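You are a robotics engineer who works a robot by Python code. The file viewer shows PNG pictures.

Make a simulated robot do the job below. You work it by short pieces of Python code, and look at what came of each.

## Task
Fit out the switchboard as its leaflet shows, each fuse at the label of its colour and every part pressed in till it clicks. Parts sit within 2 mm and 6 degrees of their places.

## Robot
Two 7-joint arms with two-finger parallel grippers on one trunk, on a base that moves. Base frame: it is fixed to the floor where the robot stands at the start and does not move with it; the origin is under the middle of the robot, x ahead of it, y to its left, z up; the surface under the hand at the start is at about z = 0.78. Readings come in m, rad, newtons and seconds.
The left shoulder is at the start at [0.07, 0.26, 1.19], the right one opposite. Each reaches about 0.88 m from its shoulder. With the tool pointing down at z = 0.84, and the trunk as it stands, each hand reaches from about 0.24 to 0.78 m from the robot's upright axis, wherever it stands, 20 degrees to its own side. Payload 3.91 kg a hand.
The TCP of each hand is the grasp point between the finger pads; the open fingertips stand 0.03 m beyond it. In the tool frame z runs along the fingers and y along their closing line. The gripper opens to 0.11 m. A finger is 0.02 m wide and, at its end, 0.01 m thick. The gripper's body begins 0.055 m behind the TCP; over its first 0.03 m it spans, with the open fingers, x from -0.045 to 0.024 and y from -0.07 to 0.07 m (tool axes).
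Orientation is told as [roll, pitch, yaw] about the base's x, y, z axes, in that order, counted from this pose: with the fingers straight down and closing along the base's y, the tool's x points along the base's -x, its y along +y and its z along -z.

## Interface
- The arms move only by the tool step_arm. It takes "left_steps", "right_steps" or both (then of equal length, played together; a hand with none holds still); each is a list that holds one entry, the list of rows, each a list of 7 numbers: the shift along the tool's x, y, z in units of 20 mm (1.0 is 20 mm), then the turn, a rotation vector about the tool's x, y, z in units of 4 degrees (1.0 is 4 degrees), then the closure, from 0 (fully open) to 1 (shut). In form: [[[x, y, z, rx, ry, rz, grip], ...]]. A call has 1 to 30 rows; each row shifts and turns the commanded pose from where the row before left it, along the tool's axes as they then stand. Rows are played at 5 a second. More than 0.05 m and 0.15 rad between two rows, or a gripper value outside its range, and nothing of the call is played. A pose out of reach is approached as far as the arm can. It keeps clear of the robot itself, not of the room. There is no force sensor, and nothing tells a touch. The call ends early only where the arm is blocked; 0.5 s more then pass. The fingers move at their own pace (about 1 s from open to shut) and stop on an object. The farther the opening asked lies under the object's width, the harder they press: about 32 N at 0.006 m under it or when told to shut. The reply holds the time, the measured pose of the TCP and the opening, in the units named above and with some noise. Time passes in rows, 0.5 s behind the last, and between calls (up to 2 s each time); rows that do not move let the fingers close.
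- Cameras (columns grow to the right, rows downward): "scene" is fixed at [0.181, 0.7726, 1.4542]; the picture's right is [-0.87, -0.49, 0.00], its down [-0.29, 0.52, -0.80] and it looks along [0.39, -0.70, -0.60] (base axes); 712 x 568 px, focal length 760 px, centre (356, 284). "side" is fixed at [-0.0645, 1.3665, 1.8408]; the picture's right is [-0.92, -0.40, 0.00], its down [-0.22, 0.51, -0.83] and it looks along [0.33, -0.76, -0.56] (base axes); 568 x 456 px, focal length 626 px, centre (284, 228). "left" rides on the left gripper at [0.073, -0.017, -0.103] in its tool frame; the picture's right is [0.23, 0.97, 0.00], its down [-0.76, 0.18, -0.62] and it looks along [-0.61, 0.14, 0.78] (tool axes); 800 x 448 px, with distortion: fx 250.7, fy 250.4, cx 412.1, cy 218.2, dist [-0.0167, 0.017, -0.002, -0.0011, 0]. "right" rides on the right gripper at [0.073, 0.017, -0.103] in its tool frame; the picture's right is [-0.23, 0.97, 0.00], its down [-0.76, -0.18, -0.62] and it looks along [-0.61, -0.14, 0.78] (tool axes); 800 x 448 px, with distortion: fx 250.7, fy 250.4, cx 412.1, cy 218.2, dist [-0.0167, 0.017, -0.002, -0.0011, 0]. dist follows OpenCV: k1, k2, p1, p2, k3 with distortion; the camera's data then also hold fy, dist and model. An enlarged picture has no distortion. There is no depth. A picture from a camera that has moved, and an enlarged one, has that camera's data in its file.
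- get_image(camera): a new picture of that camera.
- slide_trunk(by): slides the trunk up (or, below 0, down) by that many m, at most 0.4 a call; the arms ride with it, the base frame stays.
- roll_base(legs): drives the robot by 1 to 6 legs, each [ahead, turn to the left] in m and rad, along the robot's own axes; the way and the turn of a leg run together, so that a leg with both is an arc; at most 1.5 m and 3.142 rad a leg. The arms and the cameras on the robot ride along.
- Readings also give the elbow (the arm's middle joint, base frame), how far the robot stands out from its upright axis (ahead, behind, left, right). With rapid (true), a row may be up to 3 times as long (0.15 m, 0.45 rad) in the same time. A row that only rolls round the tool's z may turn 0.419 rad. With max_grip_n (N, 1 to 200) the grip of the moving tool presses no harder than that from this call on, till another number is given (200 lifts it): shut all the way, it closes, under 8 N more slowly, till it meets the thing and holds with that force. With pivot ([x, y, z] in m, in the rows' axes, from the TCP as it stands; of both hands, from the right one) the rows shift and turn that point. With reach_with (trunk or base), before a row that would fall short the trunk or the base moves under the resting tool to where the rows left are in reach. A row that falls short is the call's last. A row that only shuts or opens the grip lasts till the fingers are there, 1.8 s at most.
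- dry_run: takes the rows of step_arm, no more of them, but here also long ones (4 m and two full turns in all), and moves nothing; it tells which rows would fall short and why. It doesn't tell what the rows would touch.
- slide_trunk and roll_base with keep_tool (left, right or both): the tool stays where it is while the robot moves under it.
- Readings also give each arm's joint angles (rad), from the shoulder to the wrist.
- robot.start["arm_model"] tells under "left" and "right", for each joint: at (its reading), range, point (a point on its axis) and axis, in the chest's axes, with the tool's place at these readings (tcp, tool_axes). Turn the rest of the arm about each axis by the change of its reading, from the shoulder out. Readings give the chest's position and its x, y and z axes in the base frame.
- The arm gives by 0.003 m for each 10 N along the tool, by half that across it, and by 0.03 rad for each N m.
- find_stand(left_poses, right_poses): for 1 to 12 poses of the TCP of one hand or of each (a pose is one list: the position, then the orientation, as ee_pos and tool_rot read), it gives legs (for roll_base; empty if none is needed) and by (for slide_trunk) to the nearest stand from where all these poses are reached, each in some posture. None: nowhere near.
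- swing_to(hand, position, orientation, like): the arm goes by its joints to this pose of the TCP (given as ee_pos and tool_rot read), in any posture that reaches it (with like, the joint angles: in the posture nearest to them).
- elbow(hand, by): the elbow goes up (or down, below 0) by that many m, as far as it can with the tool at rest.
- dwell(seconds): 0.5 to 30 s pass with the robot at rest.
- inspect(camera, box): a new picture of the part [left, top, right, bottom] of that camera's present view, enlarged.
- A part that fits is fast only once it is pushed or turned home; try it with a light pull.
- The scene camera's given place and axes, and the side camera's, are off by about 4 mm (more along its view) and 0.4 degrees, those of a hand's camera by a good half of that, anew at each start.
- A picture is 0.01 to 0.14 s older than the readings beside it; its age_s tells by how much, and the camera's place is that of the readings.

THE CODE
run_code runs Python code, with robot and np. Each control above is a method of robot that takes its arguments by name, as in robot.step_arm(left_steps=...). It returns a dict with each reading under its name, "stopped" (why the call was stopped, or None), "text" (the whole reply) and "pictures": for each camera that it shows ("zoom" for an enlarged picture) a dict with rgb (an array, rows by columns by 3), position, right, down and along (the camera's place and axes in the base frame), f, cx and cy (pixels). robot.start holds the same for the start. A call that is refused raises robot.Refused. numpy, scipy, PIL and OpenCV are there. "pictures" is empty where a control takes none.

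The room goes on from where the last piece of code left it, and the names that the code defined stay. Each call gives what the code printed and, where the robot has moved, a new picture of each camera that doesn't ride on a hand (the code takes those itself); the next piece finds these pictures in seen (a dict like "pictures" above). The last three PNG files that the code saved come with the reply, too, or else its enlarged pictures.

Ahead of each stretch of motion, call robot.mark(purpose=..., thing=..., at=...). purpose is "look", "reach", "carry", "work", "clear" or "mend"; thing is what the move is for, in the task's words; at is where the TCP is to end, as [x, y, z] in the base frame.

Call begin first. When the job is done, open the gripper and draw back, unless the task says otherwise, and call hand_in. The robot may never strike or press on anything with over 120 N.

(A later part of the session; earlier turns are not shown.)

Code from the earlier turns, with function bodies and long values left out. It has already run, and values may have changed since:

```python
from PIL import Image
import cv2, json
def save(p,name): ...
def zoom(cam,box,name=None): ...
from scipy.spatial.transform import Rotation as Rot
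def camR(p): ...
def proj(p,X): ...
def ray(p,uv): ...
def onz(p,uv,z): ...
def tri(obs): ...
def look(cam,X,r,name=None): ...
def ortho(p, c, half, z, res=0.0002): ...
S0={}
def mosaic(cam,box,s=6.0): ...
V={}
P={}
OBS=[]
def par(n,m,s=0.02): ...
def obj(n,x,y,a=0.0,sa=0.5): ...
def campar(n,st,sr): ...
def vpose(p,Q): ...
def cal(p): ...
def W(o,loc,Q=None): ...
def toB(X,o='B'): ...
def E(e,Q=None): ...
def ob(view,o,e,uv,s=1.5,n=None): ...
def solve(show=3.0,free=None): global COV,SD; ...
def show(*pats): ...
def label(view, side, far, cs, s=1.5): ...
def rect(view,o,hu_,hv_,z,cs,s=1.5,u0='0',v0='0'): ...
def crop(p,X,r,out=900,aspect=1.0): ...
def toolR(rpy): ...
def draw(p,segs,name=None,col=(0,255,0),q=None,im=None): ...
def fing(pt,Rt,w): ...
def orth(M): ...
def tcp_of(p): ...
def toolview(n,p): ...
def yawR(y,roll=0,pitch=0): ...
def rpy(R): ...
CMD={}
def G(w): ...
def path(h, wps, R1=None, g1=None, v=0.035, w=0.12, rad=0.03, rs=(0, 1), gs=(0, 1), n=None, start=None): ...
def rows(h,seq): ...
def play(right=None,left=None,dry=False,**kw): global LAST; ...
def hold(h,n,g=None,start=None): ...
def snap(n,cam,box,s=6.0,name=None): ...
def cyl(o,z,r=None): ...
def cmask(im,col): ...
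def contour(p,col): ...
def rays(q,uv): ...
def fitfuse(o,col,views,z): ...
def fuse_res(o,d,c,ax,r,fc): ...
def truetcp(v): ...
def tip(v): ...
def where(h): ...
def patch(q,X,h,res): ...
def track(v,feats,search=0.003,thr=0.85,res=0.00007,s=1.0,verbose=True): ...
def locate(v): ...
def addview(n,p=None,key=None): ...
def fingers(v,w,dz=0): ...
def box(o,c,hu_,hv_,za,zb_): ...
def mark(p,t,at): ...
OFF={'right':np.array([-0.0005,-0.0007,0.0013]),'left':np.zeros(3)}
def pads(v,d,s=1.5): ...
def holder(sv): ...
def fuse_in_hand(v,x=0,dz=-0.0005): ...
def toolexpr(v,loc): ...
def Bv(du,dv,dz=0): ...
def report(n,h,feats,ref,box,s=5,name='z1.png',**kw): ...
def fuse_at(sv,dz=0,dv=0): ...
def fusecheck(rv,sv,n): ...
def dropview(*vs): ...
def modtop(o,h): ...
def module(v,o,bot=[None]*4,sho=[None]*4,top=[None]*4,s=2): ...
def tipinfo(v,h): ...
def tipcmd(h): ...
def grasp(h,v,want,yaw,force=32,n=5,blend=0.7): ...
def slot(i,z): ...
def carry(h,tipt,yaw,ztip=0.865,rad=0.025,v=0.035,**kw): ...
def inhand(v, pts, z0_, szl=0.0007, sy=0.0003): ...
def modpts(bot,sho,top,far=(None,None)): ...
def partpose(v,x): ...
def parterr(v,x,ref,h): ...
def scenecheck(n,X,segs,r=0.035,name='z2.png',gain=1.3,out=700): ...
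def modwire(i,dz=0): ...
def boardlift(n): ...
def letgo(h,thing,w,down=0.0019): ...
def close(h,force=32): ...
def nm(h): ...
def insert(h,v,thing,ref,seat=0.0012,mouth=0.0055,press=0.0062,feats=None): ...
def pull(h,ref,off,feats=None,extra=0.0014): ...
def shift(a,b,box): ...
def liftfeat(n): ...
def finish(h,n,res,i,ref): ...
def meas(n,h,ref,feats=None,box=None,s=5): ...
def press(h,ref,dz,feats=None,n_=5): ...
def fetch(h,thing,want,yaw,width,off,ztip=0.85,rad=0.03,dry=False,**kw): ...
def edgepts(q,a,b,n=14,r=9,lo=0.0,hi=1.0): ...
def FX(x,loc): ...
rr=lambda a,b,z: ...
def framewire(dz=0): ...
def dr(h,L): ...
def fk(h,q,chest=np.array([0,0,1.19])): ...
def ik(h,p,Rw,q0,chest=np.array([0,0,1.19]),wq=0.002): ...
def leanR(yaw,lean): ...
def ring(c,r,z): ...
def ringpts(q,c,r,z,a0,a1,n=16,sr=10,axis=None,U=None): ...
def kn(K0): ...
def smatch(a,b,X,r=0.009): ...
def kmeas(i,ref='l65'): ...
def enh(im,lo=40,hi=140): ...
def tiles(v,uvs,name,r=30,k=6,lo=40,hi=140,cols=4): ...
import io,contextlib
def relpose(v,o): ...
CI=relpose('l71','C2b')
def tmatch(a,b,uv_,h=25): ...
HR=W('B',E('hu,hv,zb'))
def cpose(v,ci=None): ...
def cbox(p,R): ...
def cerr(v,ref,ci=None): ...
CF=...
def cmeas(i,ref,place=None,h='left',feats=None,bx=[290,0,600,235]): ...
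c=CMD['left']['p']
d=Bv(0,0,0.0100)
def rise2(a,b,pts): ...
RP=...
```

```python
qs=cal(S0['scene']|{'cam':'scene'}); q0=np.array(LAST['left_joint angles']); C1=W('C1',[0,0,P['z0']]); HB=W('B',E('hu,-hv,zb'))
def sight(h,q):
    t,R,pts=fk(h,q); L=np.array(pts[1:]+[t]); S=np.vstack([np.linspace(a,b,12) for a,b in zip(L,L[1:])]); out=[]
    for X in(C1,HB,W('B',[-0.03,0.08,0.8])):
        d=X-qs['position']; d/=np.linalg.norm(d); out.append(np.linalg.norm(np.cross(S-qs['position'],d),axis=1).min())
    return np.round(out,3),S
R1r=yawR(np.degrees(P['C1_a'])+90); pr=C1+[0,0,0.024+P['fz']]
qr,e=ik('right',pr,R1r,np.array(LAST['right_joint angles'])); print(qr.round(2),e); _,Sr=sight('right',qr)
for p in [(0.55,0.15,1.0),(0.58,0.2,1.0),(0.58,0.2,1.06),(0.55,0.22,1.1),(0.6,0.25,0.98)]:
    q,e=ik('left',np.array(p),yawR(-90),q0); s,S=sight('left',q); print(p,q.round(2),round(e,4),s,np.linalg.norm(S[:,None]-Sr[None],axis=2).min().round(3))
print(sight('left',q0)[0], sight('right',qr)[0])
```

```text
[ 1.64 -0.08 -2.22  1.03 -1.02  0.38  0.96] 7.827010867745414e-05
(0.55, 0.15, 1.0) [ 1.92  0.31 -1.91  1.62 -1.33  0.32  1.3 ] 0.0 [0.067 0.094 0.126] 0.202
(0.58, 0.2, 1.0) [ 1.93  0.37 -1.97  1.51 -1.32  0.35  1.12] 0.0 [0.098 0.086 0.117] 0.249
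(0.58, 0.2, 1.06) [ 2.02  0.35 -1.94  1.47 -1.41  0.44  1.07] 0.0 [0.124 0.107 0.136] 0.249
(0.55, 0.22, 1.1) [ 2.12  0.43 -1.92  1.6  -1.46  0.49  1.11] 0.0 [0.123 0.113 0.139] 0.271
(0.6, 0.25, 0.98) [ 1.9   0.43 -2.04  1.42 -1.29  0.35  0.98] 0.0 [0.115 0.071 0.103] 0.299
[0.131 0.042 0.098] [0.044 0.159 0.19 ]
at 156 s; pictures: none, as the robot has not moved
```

```python
letgo('left','clear cover',0.038,down=0.0032)
c=CMD['left']['p']; pl=np.array([0.58,0.19,1.06])
sl=path('left',[c+[0,0,0.07],pl],leanR(-95,0),G(0.06),rad=0.035,rs=(0.2,0.9),gs=(0.2,0.7),v=0.045)
cr=CMD['right']['p']; pr=C1+[0,0,0.024+P['fz']]-OFF['right']
sr=path('right',[[pr[0],pr[1],0.895],pr],R1r,G(0.046),rad=0.03,rs=(0.05,0.8),gs=(0.1,0.7),v=0.04)
sr=hold('right',4)+sr; n=max(len(sl),len(sr)); sl_=sl+[sl[-1]]*(n-len(sl))
print(len(sl),len(sr),[round(float(np.linalg.norm(a['p']-b['p'])),2) for a,b in zip(sl_,sr)])
r=robot.dry_run(left_steps=[rows('left',sl_)],right_steps=[rows('right',sr+[sr[-1]]*(n-len(sr)))]); print(r['text']); assert 'every row' in r['text']
mark('reach','clear cover',pr); play(left=sl,right=sr)
snap('r76','right',[240,20,510,235],5,'z1.png')
snap('s76','scene',[315,205,445,305],6,'z2.png')
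snap('s76b','scene',[410,195,570,310],6,'z3.png'); rise2('s70b','s76b',RP)
```

```text
t=156.5 left n=3 cmd=[ 0.5159 -0.1257  0.8344] [  0.   -7.9 -99.2] err(mm)=[-2.3  1.1  4.3] rot=[  0.2  -8.3 -99.2] w=0.038 q=[1.553, -0.302, -1.953, 1.065, -1.087, 0.208, 1.264]
12 17 [0.27, 0.26, 0.27, 0.31, 0.33, 0.35, 0.36, 0.36, 0.37, 0.38, 0.38, 0.36, 0.34, 0.31, 0.32, 0.33, 0.34]
every row is in reach
t=160.4 right n=17 cmd=[ 0.6141 -0.0586  0.834 ] [  0.    0.  103.2] err(mm)=[-0.4 -0.8  0.5] rot=[ -0.1   0.  103.4] w=0.0462 q=[1.607, -0.066, -2.142, 1.004, -1.091, 0.326, 0.906]
t=160.4 left n=17 cmd=[0.58 0.19 1.06] [  0.   0. -95.] err(mm)=[-2.   2.9  0.6] rot=[  0.3  -0.2 -95.2] w=0.0601 q=[2.093, 0.325, -2.073, 1.518, -1.271, 0.506, 1.054]
r76 tcp [ 0.6127 -0.0566  0.836 ] err [-1.41  1.99  2.01] rpy [ -0.09   0.04 103.47]
rise [('hu+lo,hv+0.018,zb', 0.0), ('hu+lo,-hv+0.018,zb', 0.0), ('0.009,2.5*pit,zb+0.025', 0.0), ('-0.009,2.5*pit,zb+0.025', 0.0), ('0.009,-2.5*pit,zb+0.025', 0.0), ('-0.009,-2.5*pit,zb+0.025', 0.0)]
at 160 s; pictures: scene, side, z1.png, z2.png, z3.png
```

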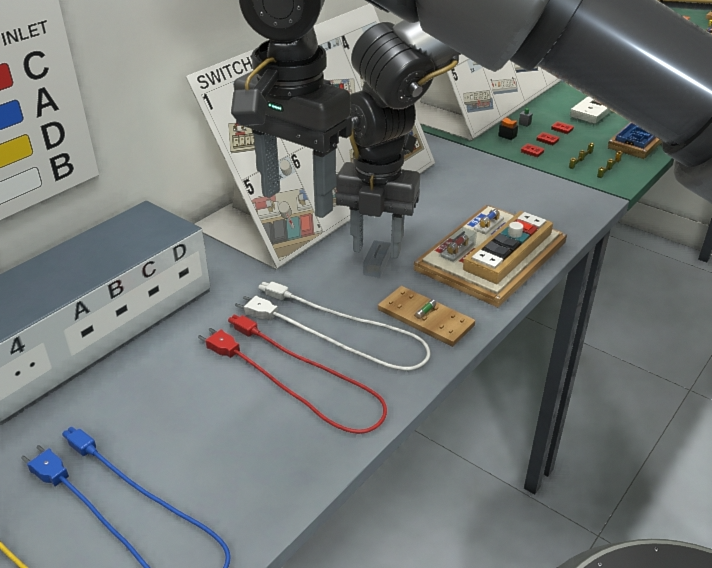

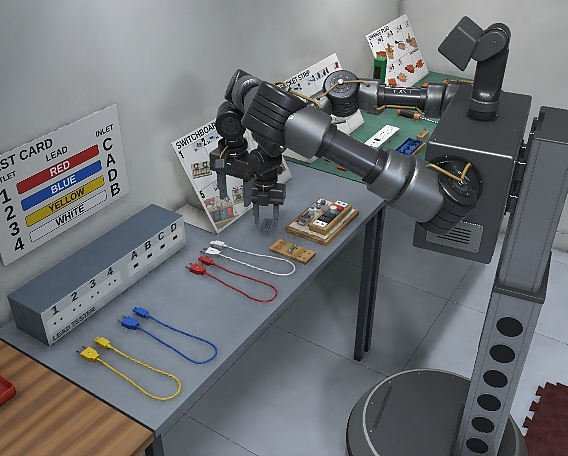

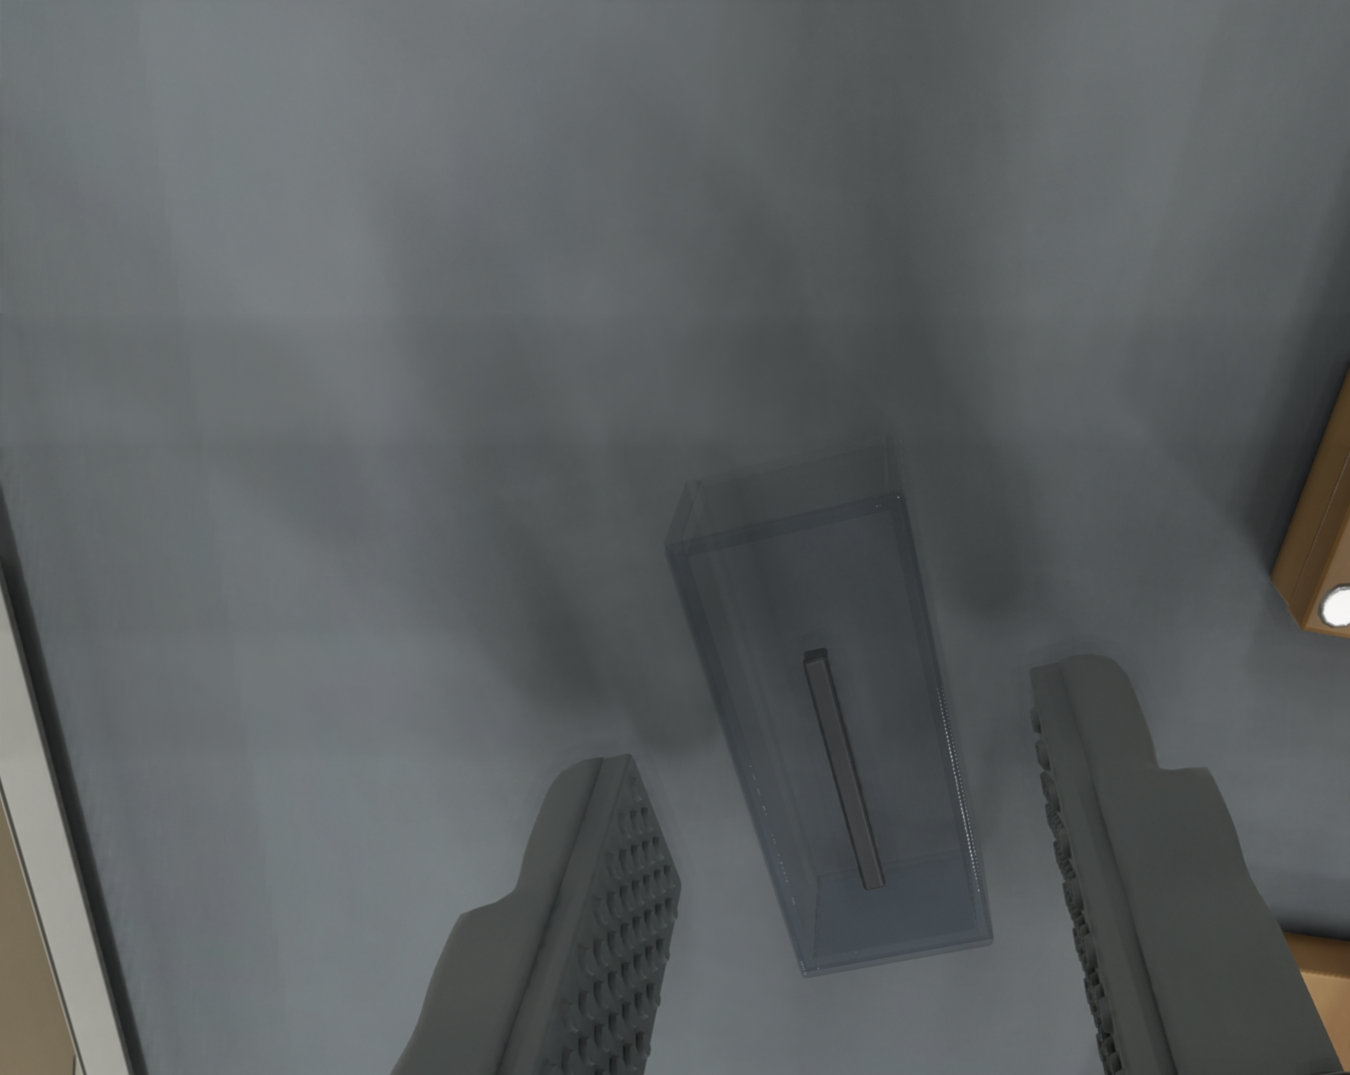

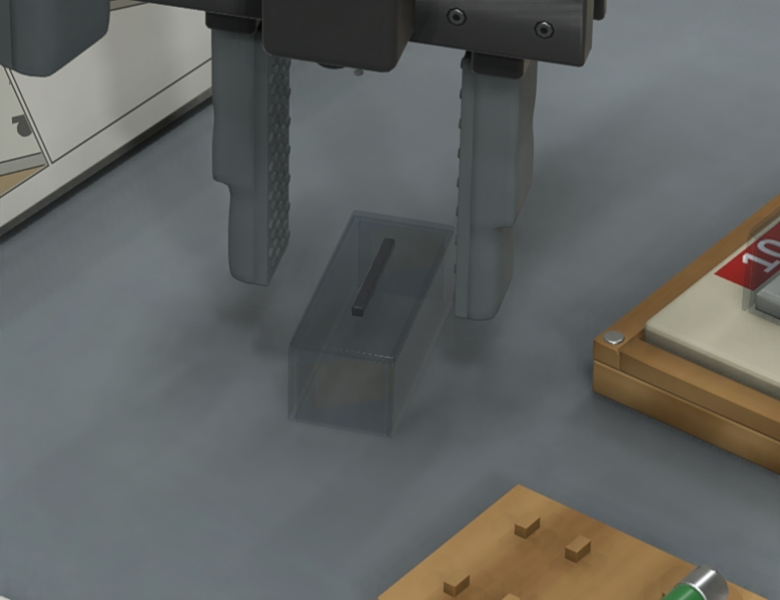

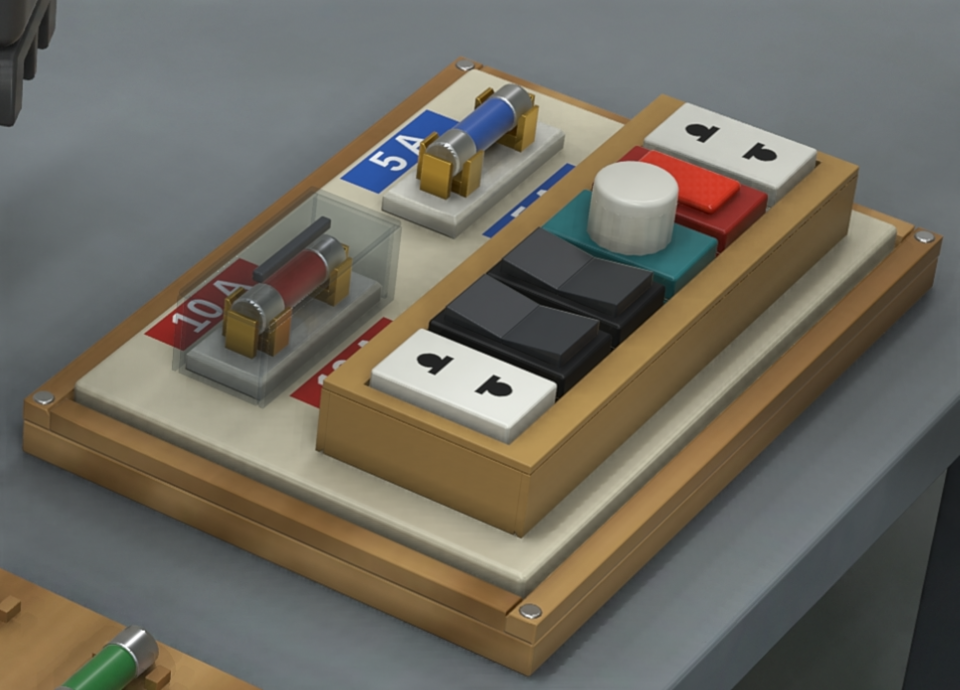

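```python
tiles('r76',[(686,485),(895,435),(666,544),(904,492),(803,976),(993,943),(815,650),(875,888)],'z1.png',r=30,k=6,lo=45,hi=115)
c=crop('s76',C1+[0,0,0.02],0.035,800,1.3); draw(c,fingers('r76',0.0462)+box('C1',(0,0),P['Cu'],P['Cv'],P['z0'],P['z0']+P['Ch']),'z2.png',im=enh(c['rgb'],20,140))
```

```text
at 160 s; pictures: z1.png, z2.png
```

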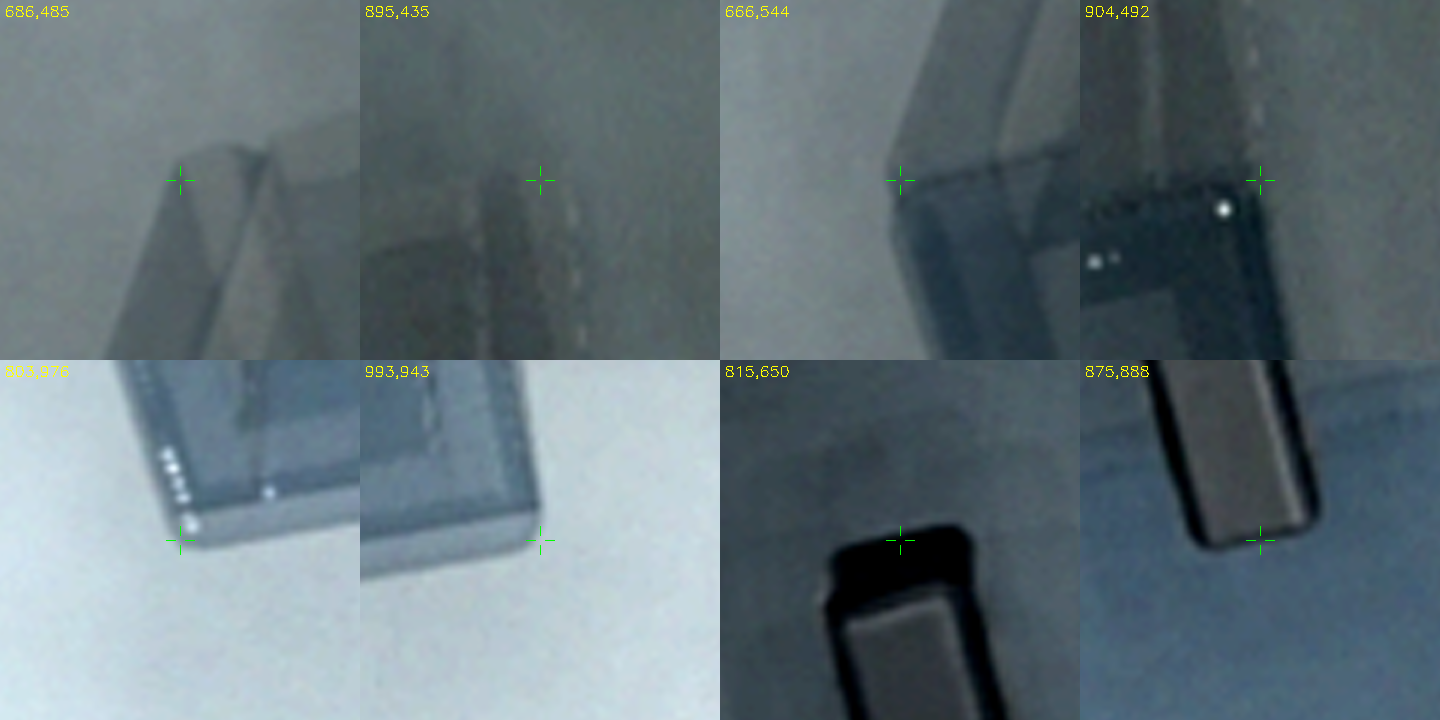

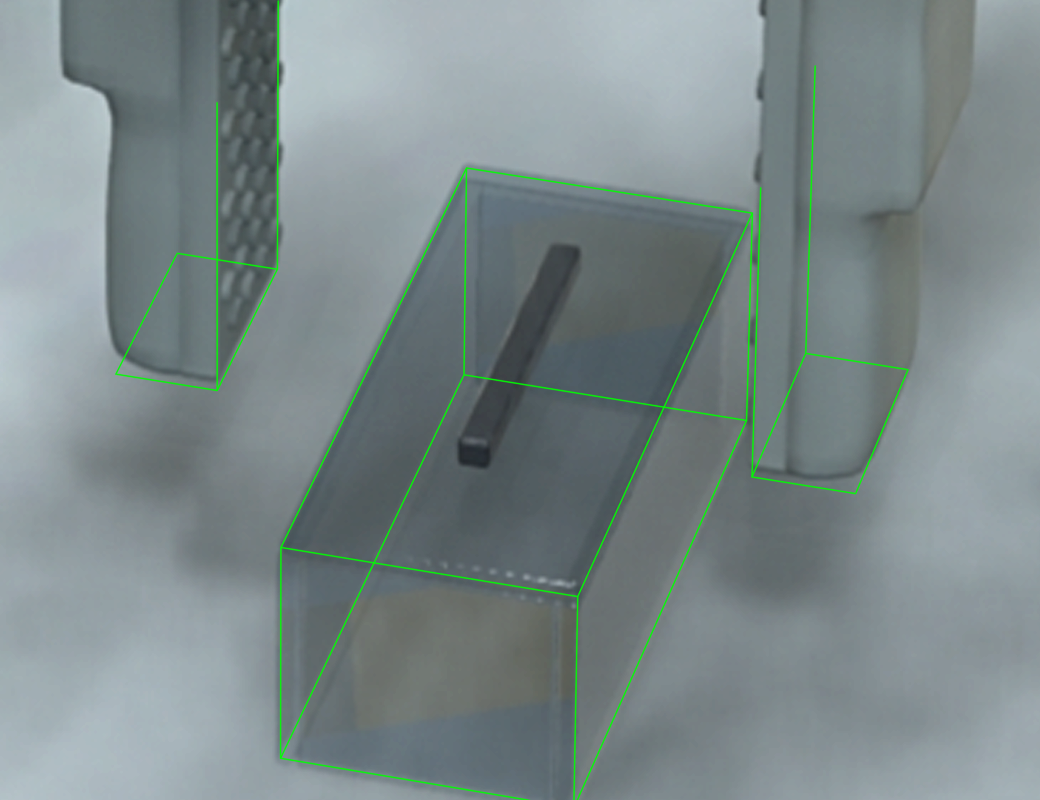

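```python
for e,uv_,s_ in [('Cub,-Cvb,z0',(687,481),1.5),('-Cub,-Cvb,z0',(898.8,431.3),3),('Cu,-Cv,z0+Ch',(663.3,546),1.5),('-Cu,-Cv,z0+Ch',(903,492),1.5),('Cu,Cv,z0+Ch',(803.2,977.8),1.5),('-Cu,Cv,z0+Ch',(993.7,943.8),1.5),('0,-rbv,z0+Ch',(815,649.2),1.5),('0,rbv,z0+Ch+rbh',(875.2,888.2),1.5)]: ob('r76','C1',e,uv_,s_)
locate('r76'); t,R=tipinfo('r76','right'); C1=W('C1',[0,0,P['z0']]); want=C1+[0,0,0.009]; c=CMD['right']['p']; d=want-t; print(d)
assert np.linalg.norm(d[:2])<0.004
R1=yawR(np.degrees(P['C1_a'])+90-0.2)
mark('reach','clear cover',c+d)
sq=path('right',[c+d*[1,1,0.4],c+d],R1,n=5); sq+=hold('right',1,start=sq[-1])+hold('right',1,g=1.0,start=sq[-1])
play(right=sq,max_grip_n=28)
snap('r77','right',[240,20,510,245],5,'z1.png')
snap('s77','scene',[315,205,445,305],6)
c=crop('s77',C1+[0,0,0.015],0.035,800,1.3); draw(c,fingers('r77',0.0262)+box('C1',(0,0),P['Cu'],P['Cv'],P['z0'],P['z0']+P['Ch']),'z2.png',im=enh(c['rgb'],20,140))
```

```text
r76 pose fix [ 0.87 -1.59 -0.98 -0.19 -0.15 -0.12] rms 0.7
tip [ 0.6136 -0.0578  0.8051] [ -0.09   0.05 103.46] tip-cmd [-0.52  0.8   1.11]
[-0.0002 -0.0014 -0.0151]
t=162.8 right n=7 cmd=[ 0.6139 -0.06    0.8189] [  0.   0. 103.] err(mm)=[-0.8 -2.  -0.6] rot=[ -0.1   0.  102.8] w=0.0262 q=[1.578, -0.068, -2.149, 0.979, -1.077, 0.314, 0.901]
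r77 tcp [ 0.6136 -0.061   0.819 ] err [-0.37 -1.01  0.17] rpy [  0.     0.13 103.02]
at 163 s; pictures: scene, side, z1.png, z2.png
```

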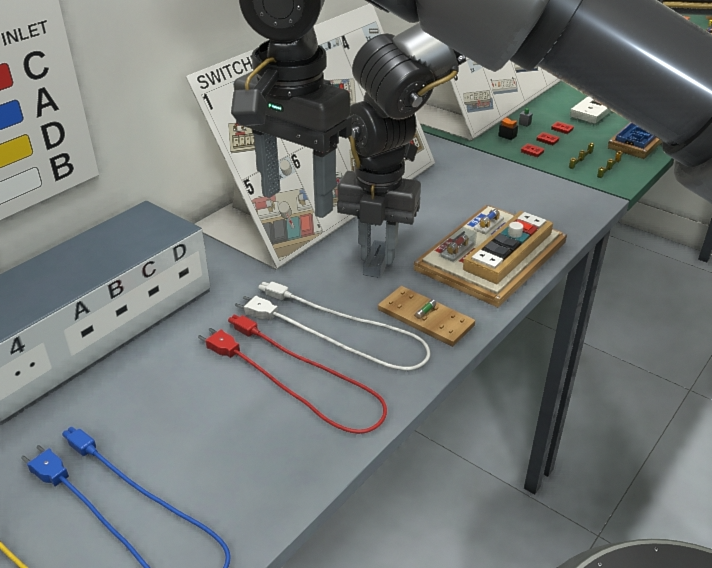

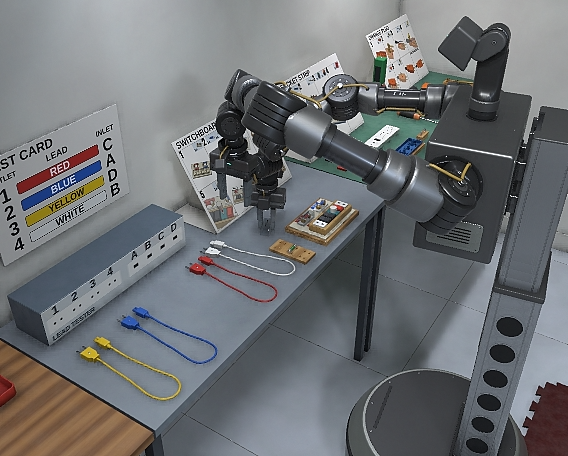

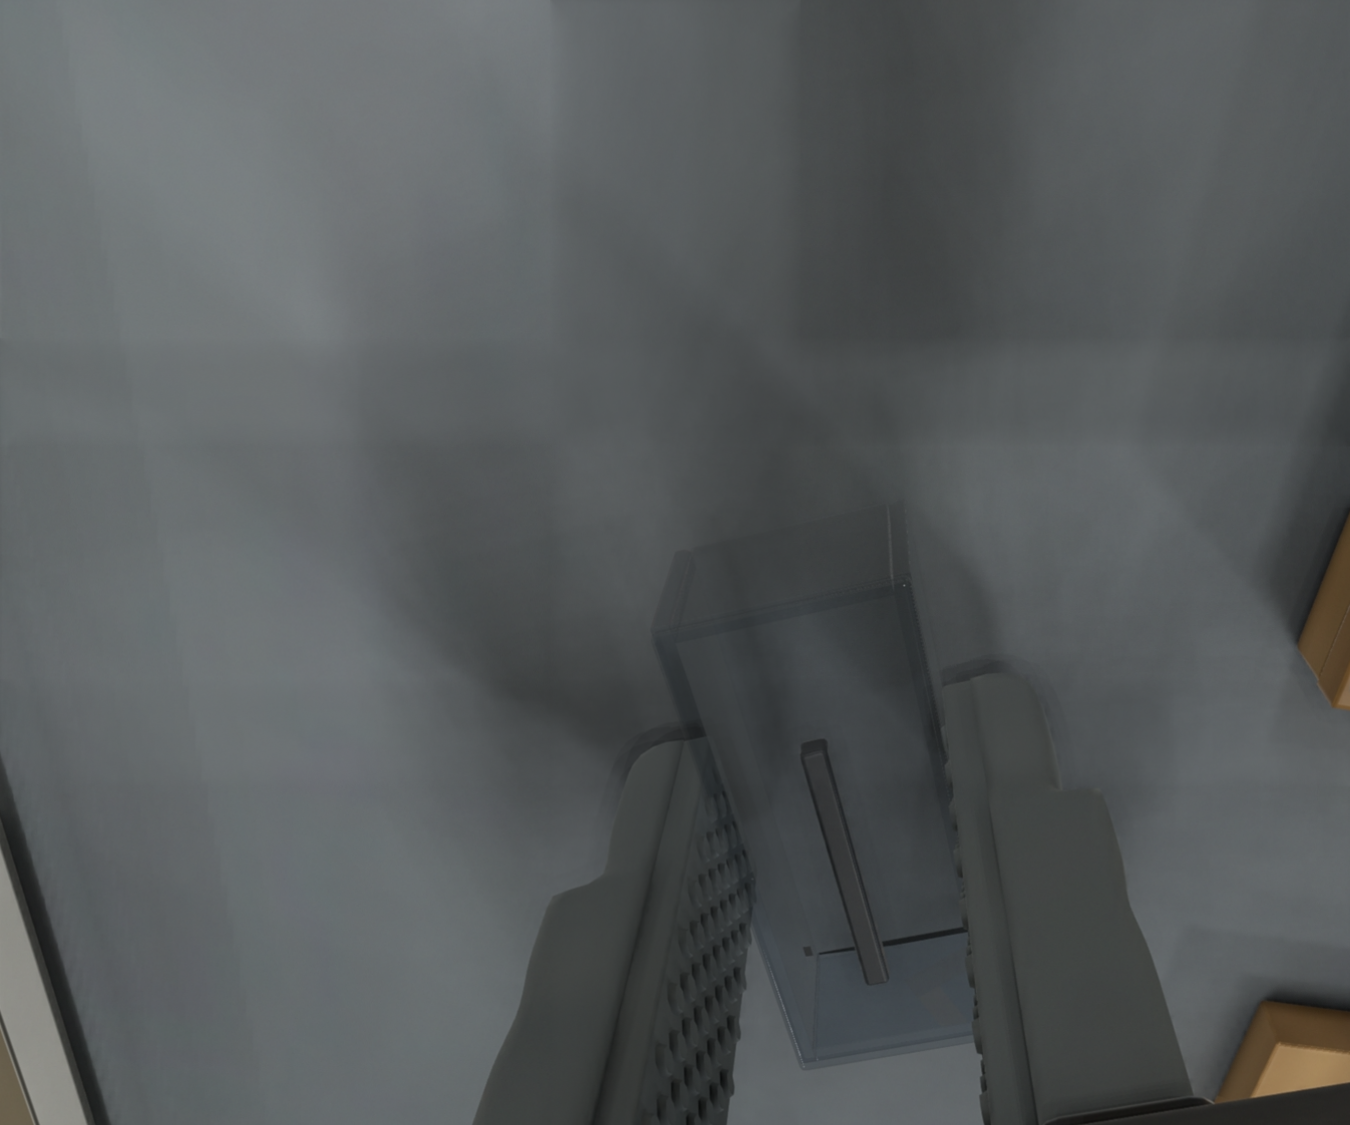

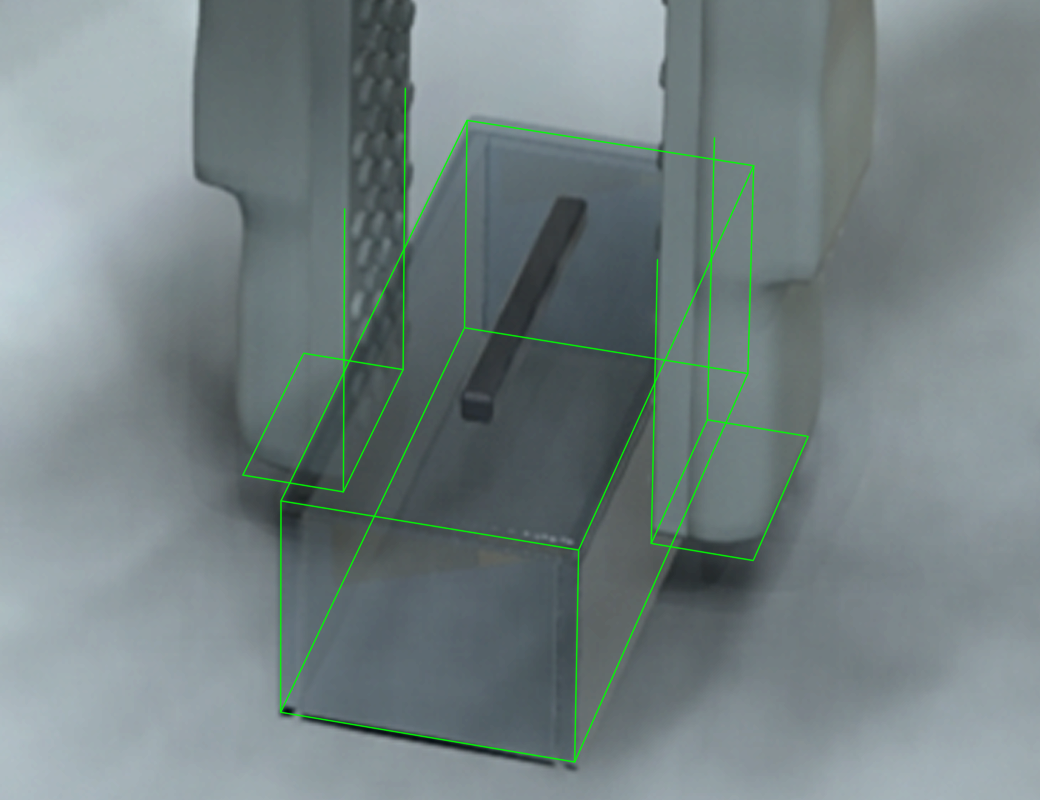

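```python
tiles('r77',[(677,553),(905,500),(652,631),(912,578),(803,1070),(814,741),(877,985),(808,952)],'z1.png',r=30,k=6,lo=45,hi=115)
```

```text
at 163 s; pictures: z1.png
```

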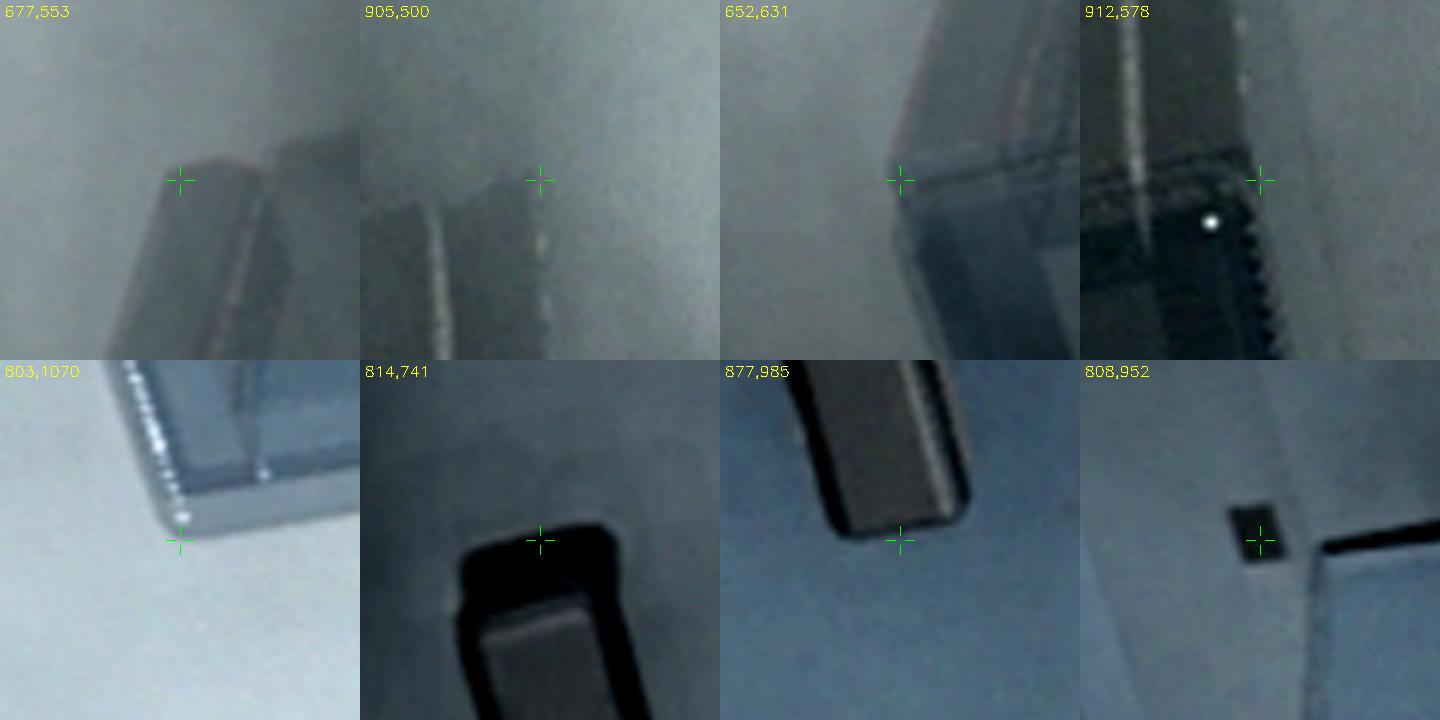

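```python
for k,s_ in(('x',0.0004),('y',0.0003),('a',0.006)): par('C1b_'+k,P['C1_'+k]-(0.0003 if k=='x' else 0),s_)
for e,uv_,s_ in [('Cub,-Cvb,z0',(675,551),1.5),('-Cub,-Cvb,z0',(904.5,498),2),('Cu,-Cv,z0+Ch',(649.7,634),1.5),('-Cu,-Cv,z0+Ch',(909.8,579.7),1.5),('Cu,Cv,z0+Ch',(801.3,1070.7),1.5),('Cub,Cvb,z0',(805.2,955.8),1.5),('0,-rbv,z0+Ch',(813.8,740.2),1.5),('0,rbv,z0+Ch+rbh',(877.8,983.7),1.5)]: ob('r77','C1b',e,uv_,s_)
with contextlib.redirect_stdout(io.StringIO()): solve()
print([(o['e'],o['r'].round(1)) for o in OBS if o['v'] in('r77',)])
t,R=tipinfo('r77','right'); CIL=CI; CI=relpose('r77','C1b'); print(CI[0]*1000,CI[1].round(4))
HB=W('B',E('hu,-hv,zb'))
Rt=Rot.from_euler('z',P['B_a']).as_matrix()@CI[1].T; print(rpy(Rt))
R2=yawR(rpy(Rt)[2]+0.1); off=OFF['right']
tcp2=HB+[0,0,0.0105]-Rt@CI[0]; p2=tcp2+Rt[:,2]*P['fz']-off-R2[:,2]*P['fz']
c=CMD['right']['p']; zt_=c[2]+0.060
s2=path('right',[[c[0],c[1],zt_],[p2[0],p2[1],zt_],p2],R2,rad=0.018,rs=(0.15,0.85),v=0.03)
print(p2,len(s2)); t_=dr('right',s2); print(t_); assert 'every row' in t_
# clearance of the cover's rim over the fitted parts on the way
for s in s2: print((1000*(toB(s['p']+s['R']@CI[0])-[P['hu'],-P['hv'],P['zb']])).round(0),end=' ')
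mark('carry','clear cover',p2); play(right=s2)
snap('r78','right',[200,0,520,240],5,'z1.png')
uvh=proj(qs,HB+[0,0,0.01])[0]
snap('s78','scene',[uvh[0]-55,uvh[1]-50,uvh[0]+55,uvh[1]+35],6)
cc=crop('s78',HB+[0,0,0.015],0.032,800,1.3); Image.fromarray(np.clip(cc['rgb']*1.3,0,255).astype(np.uint8)).save('z2.png')
```

```text
[('Cub,-Cvb,z0', array([0.3, 1.2])), ('-Cub,-Cvb,z0', array([-0.9,  1.3])), ('Cu,-Cv,z0+Ch', array([ 0.4, -0.9])), ('-Cu,-Cv,z0+Ch', array([-1.4, -4.2])), ('Cu,Cv,z0+Ch', array([0.5, 0.6])), ('Cub,Cvb,z0', array([2. , 8.9])), ('0,-rbv,z0+Ch', array([ 0.9, -0.3])), ('0,rbv,z0+Ch+rbh', array([-1.2,  0.3]))]
tip [ 0.6135 -0.0608  0.7896] [ -0.     0.1  103.03] tip-cmd [-0.38 -0.8   0.68]
[-1.7026  0.0614 38.5163] [[ 0.0021 -1.      0.0018]
 [-1.     -0.0021 -0.0001]
 [ 0.0001 -0.0018 -1.    ]]
[-0.0035  0.1035 80.9695]
[ 0.4981 -0.2175  0.8485] 12
every row is in reach
[ 89. 174. -13.] [ 89. 174.   7.] [ 88. 172.  33.] [ 77. 150.  40.] [ 64. 125.  40.] [ 52. 101.  40.] [39. 76. 40.] [27. 52. 40.] [14. 27. 40.] [ 3.  5. 35.] [ 1.  1. 17.] [ 1.  1. 10.] t=165.6 right n=12 cmd=[ 0.4981 -0.2175  0.8485] [ 0.   0.  81.1] err(mm)=[-2.7 -1.2 -0.6] rot=[ 0.1  0.3 81.1] w=0.0262 q=[1.682, 0.494, -2.037, 1.84, -1.152, -0.01, 1.475]
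r78 tcp [ 0.496  -0.2178  0.8493] err [-2.14 -0.36  0.79] rpy [ 0.06  0.3  81.12]
at 166 s; pictures: scene, side, z1.png, z2.png
```

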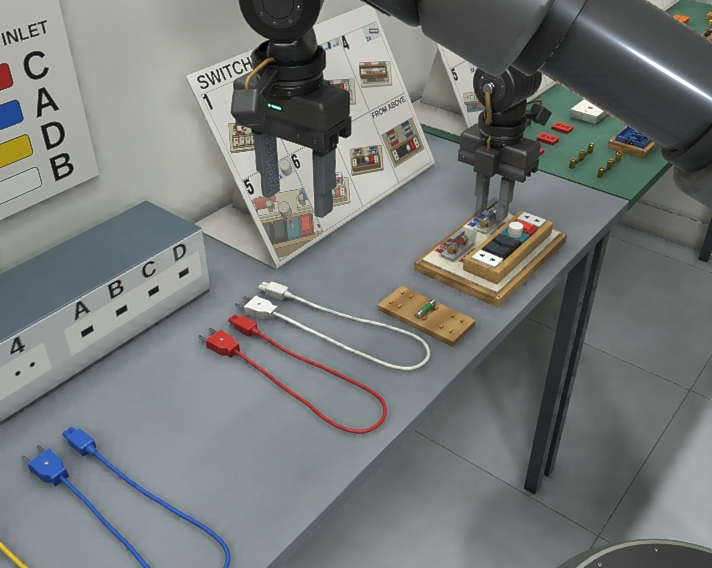

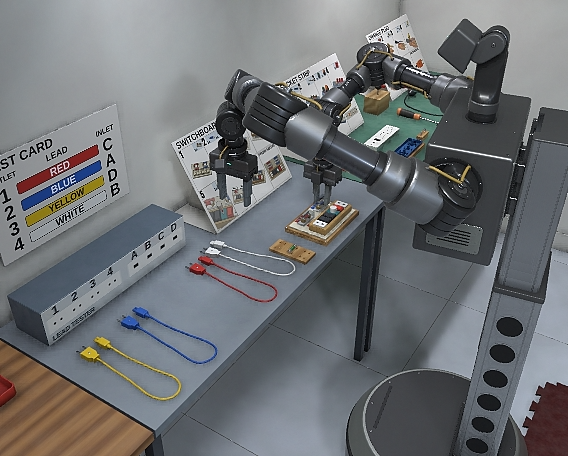

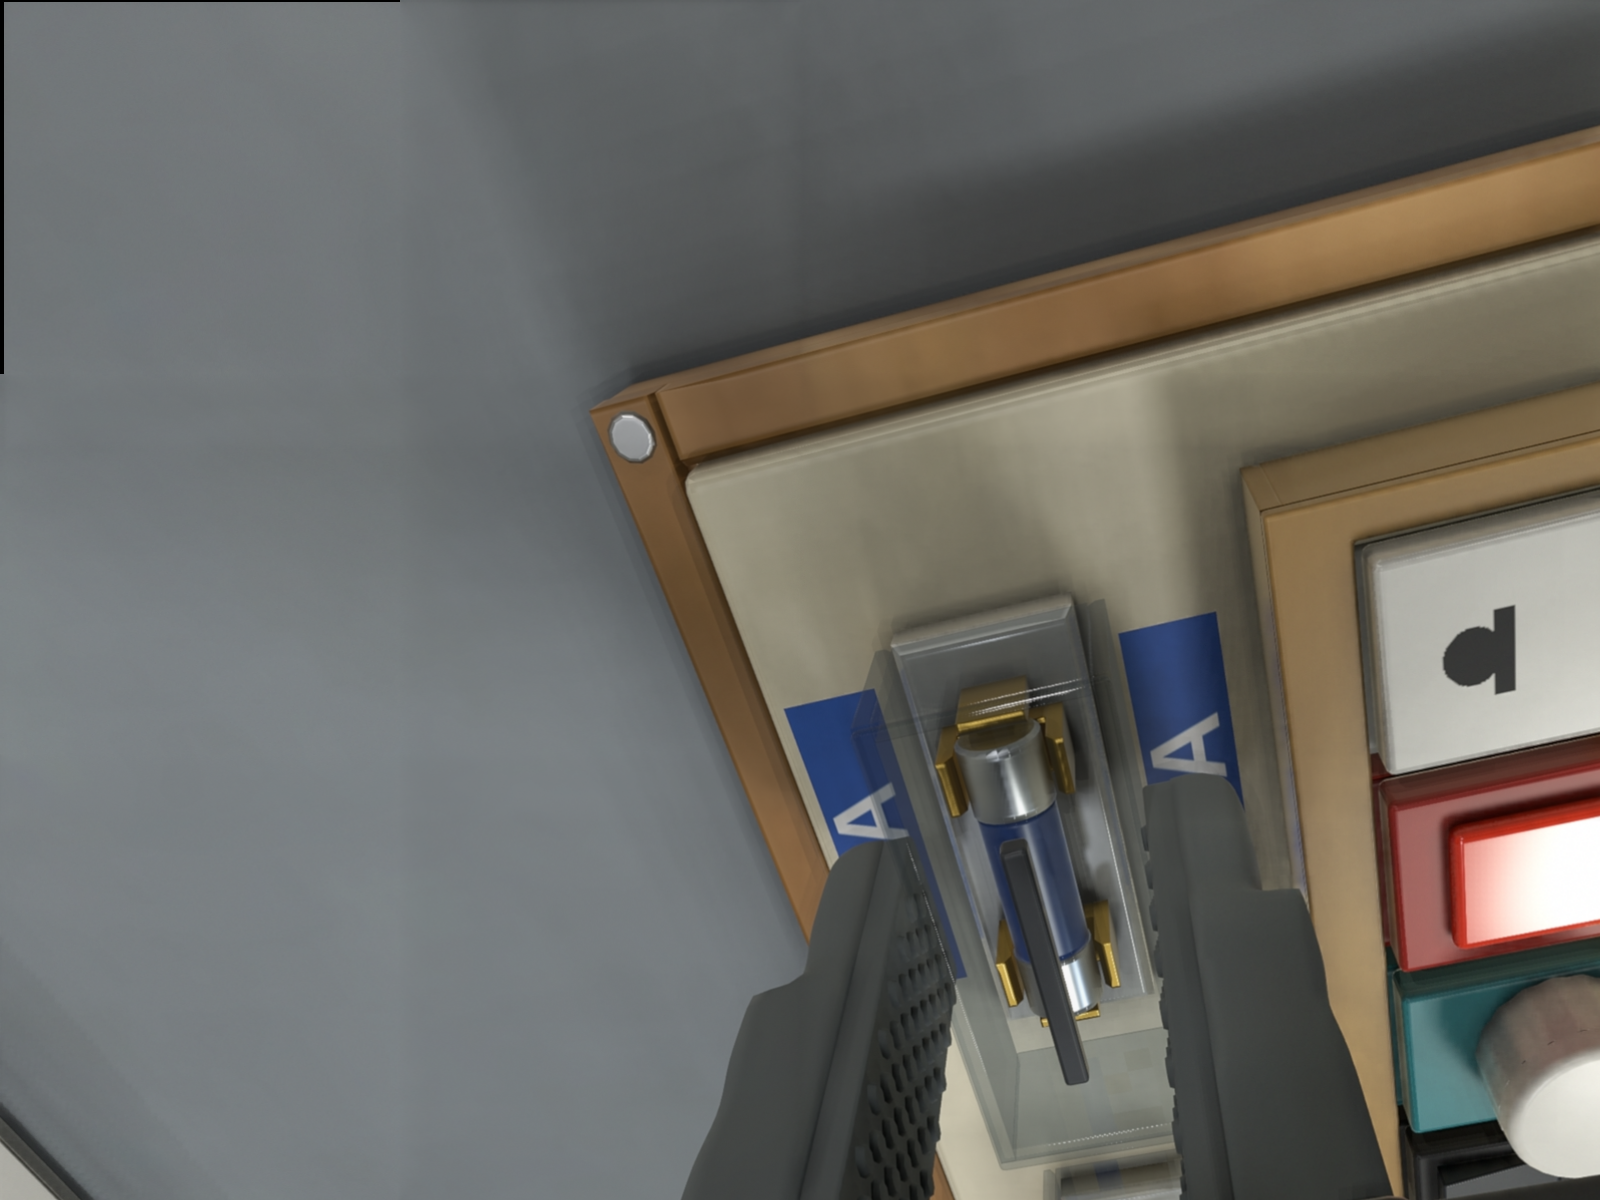

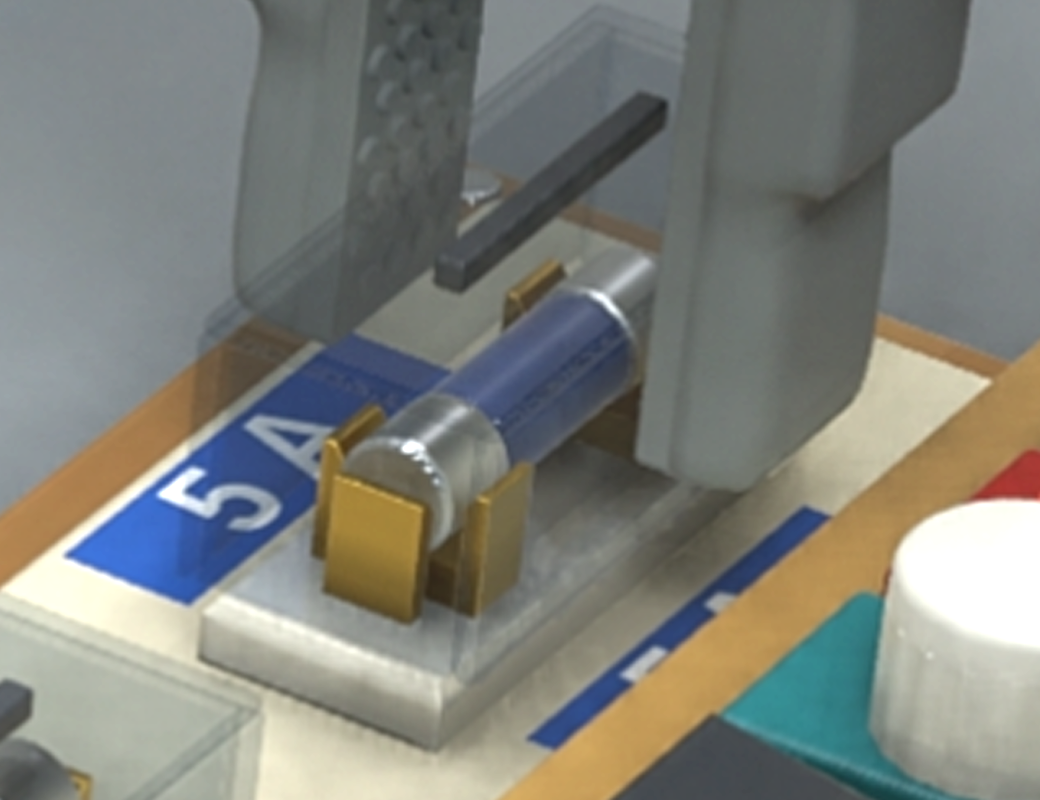

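```python
tiles('r78',[(785,709),(874,689),(1119,633),(1216,612),(965,976),(891,634),(1072,594),(875,651),(1104,598),(1014,840),(1078,1084),(1002,1168)],'z1.png',r=25,k=7,lo=20,hi=200)
```

```text
at 166 s; pictures: z1.png
```

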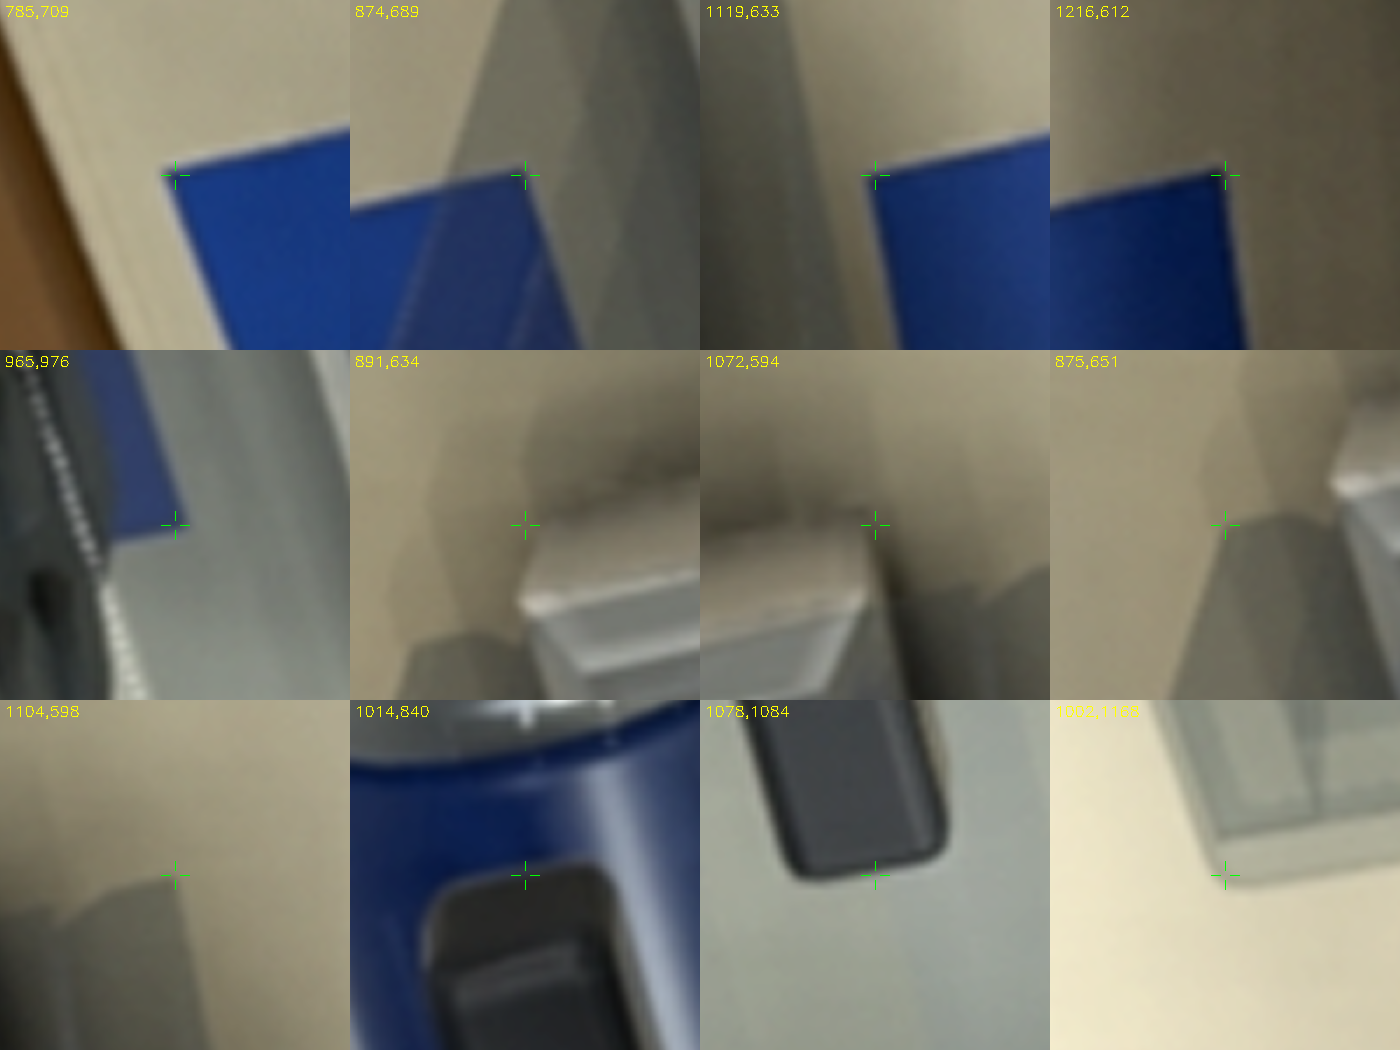

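```python
for e,uv_ in [('hu+lo+lh,-hv-lw,zb',(783,708.6)),('hu+lo-lh,-hv-lw,zb',(874,687.9)),('hu-lo+lh,-hv-lw,zb',(1117.6,633)),('hu-lo-lh,-hv-lw,zb',(1216.1,610.9)),('hu+lo-lh,-hv+lw,zb',(967,976.7))]: ob('r78','B',e,uv_,1.0)
locate('r78'); t,R=tipinfo('r78','right'); q=cal('r78')
print('base corners',[ (1000*(toB(onz(q,u_,P['zb']))-[P['hu'],-P['hv'],P['zb']])).round(2) for u_ in[(893.6,632.7),(1071,591)]])
cerr('r78',HB); p,R=cpose('r78'); base=box('B',(P['hu'],-P['hv']),P['pu'],P['pv'],P['zb'],P['zb']+P['ph'])
cc=crop('s78',HB+[0,0,0.015],0.030,900,1.4); im=np.clip(cc['rgb']*1.3,0,255).astype(np.uint8)
im=draw(cc,base,None,(255,0,255),im=im.copy()); draw(cc,cbox(p,R)+fingers('r78',0.0262),'z2.png',im=im)
```

```text
r78 pose fix [-0.06  0.94 -0.26  0.14  0.04 -0.28] rms 1.24
tip [ 0.496  -0.2167  0.8192] [ 0.06  0.29 81.11] tip-cmd [-2.14  0.78  0.63]
base corners [array([ 11.1 , -27.93,   0.  ]), array([-10.94, -28.  ,   0.  ])]
cover-place [-1.65  1.1  10.13] rot(u,v,z) [-0.19  0.06  0.14]
at 166 s; pictures: z2.png
```

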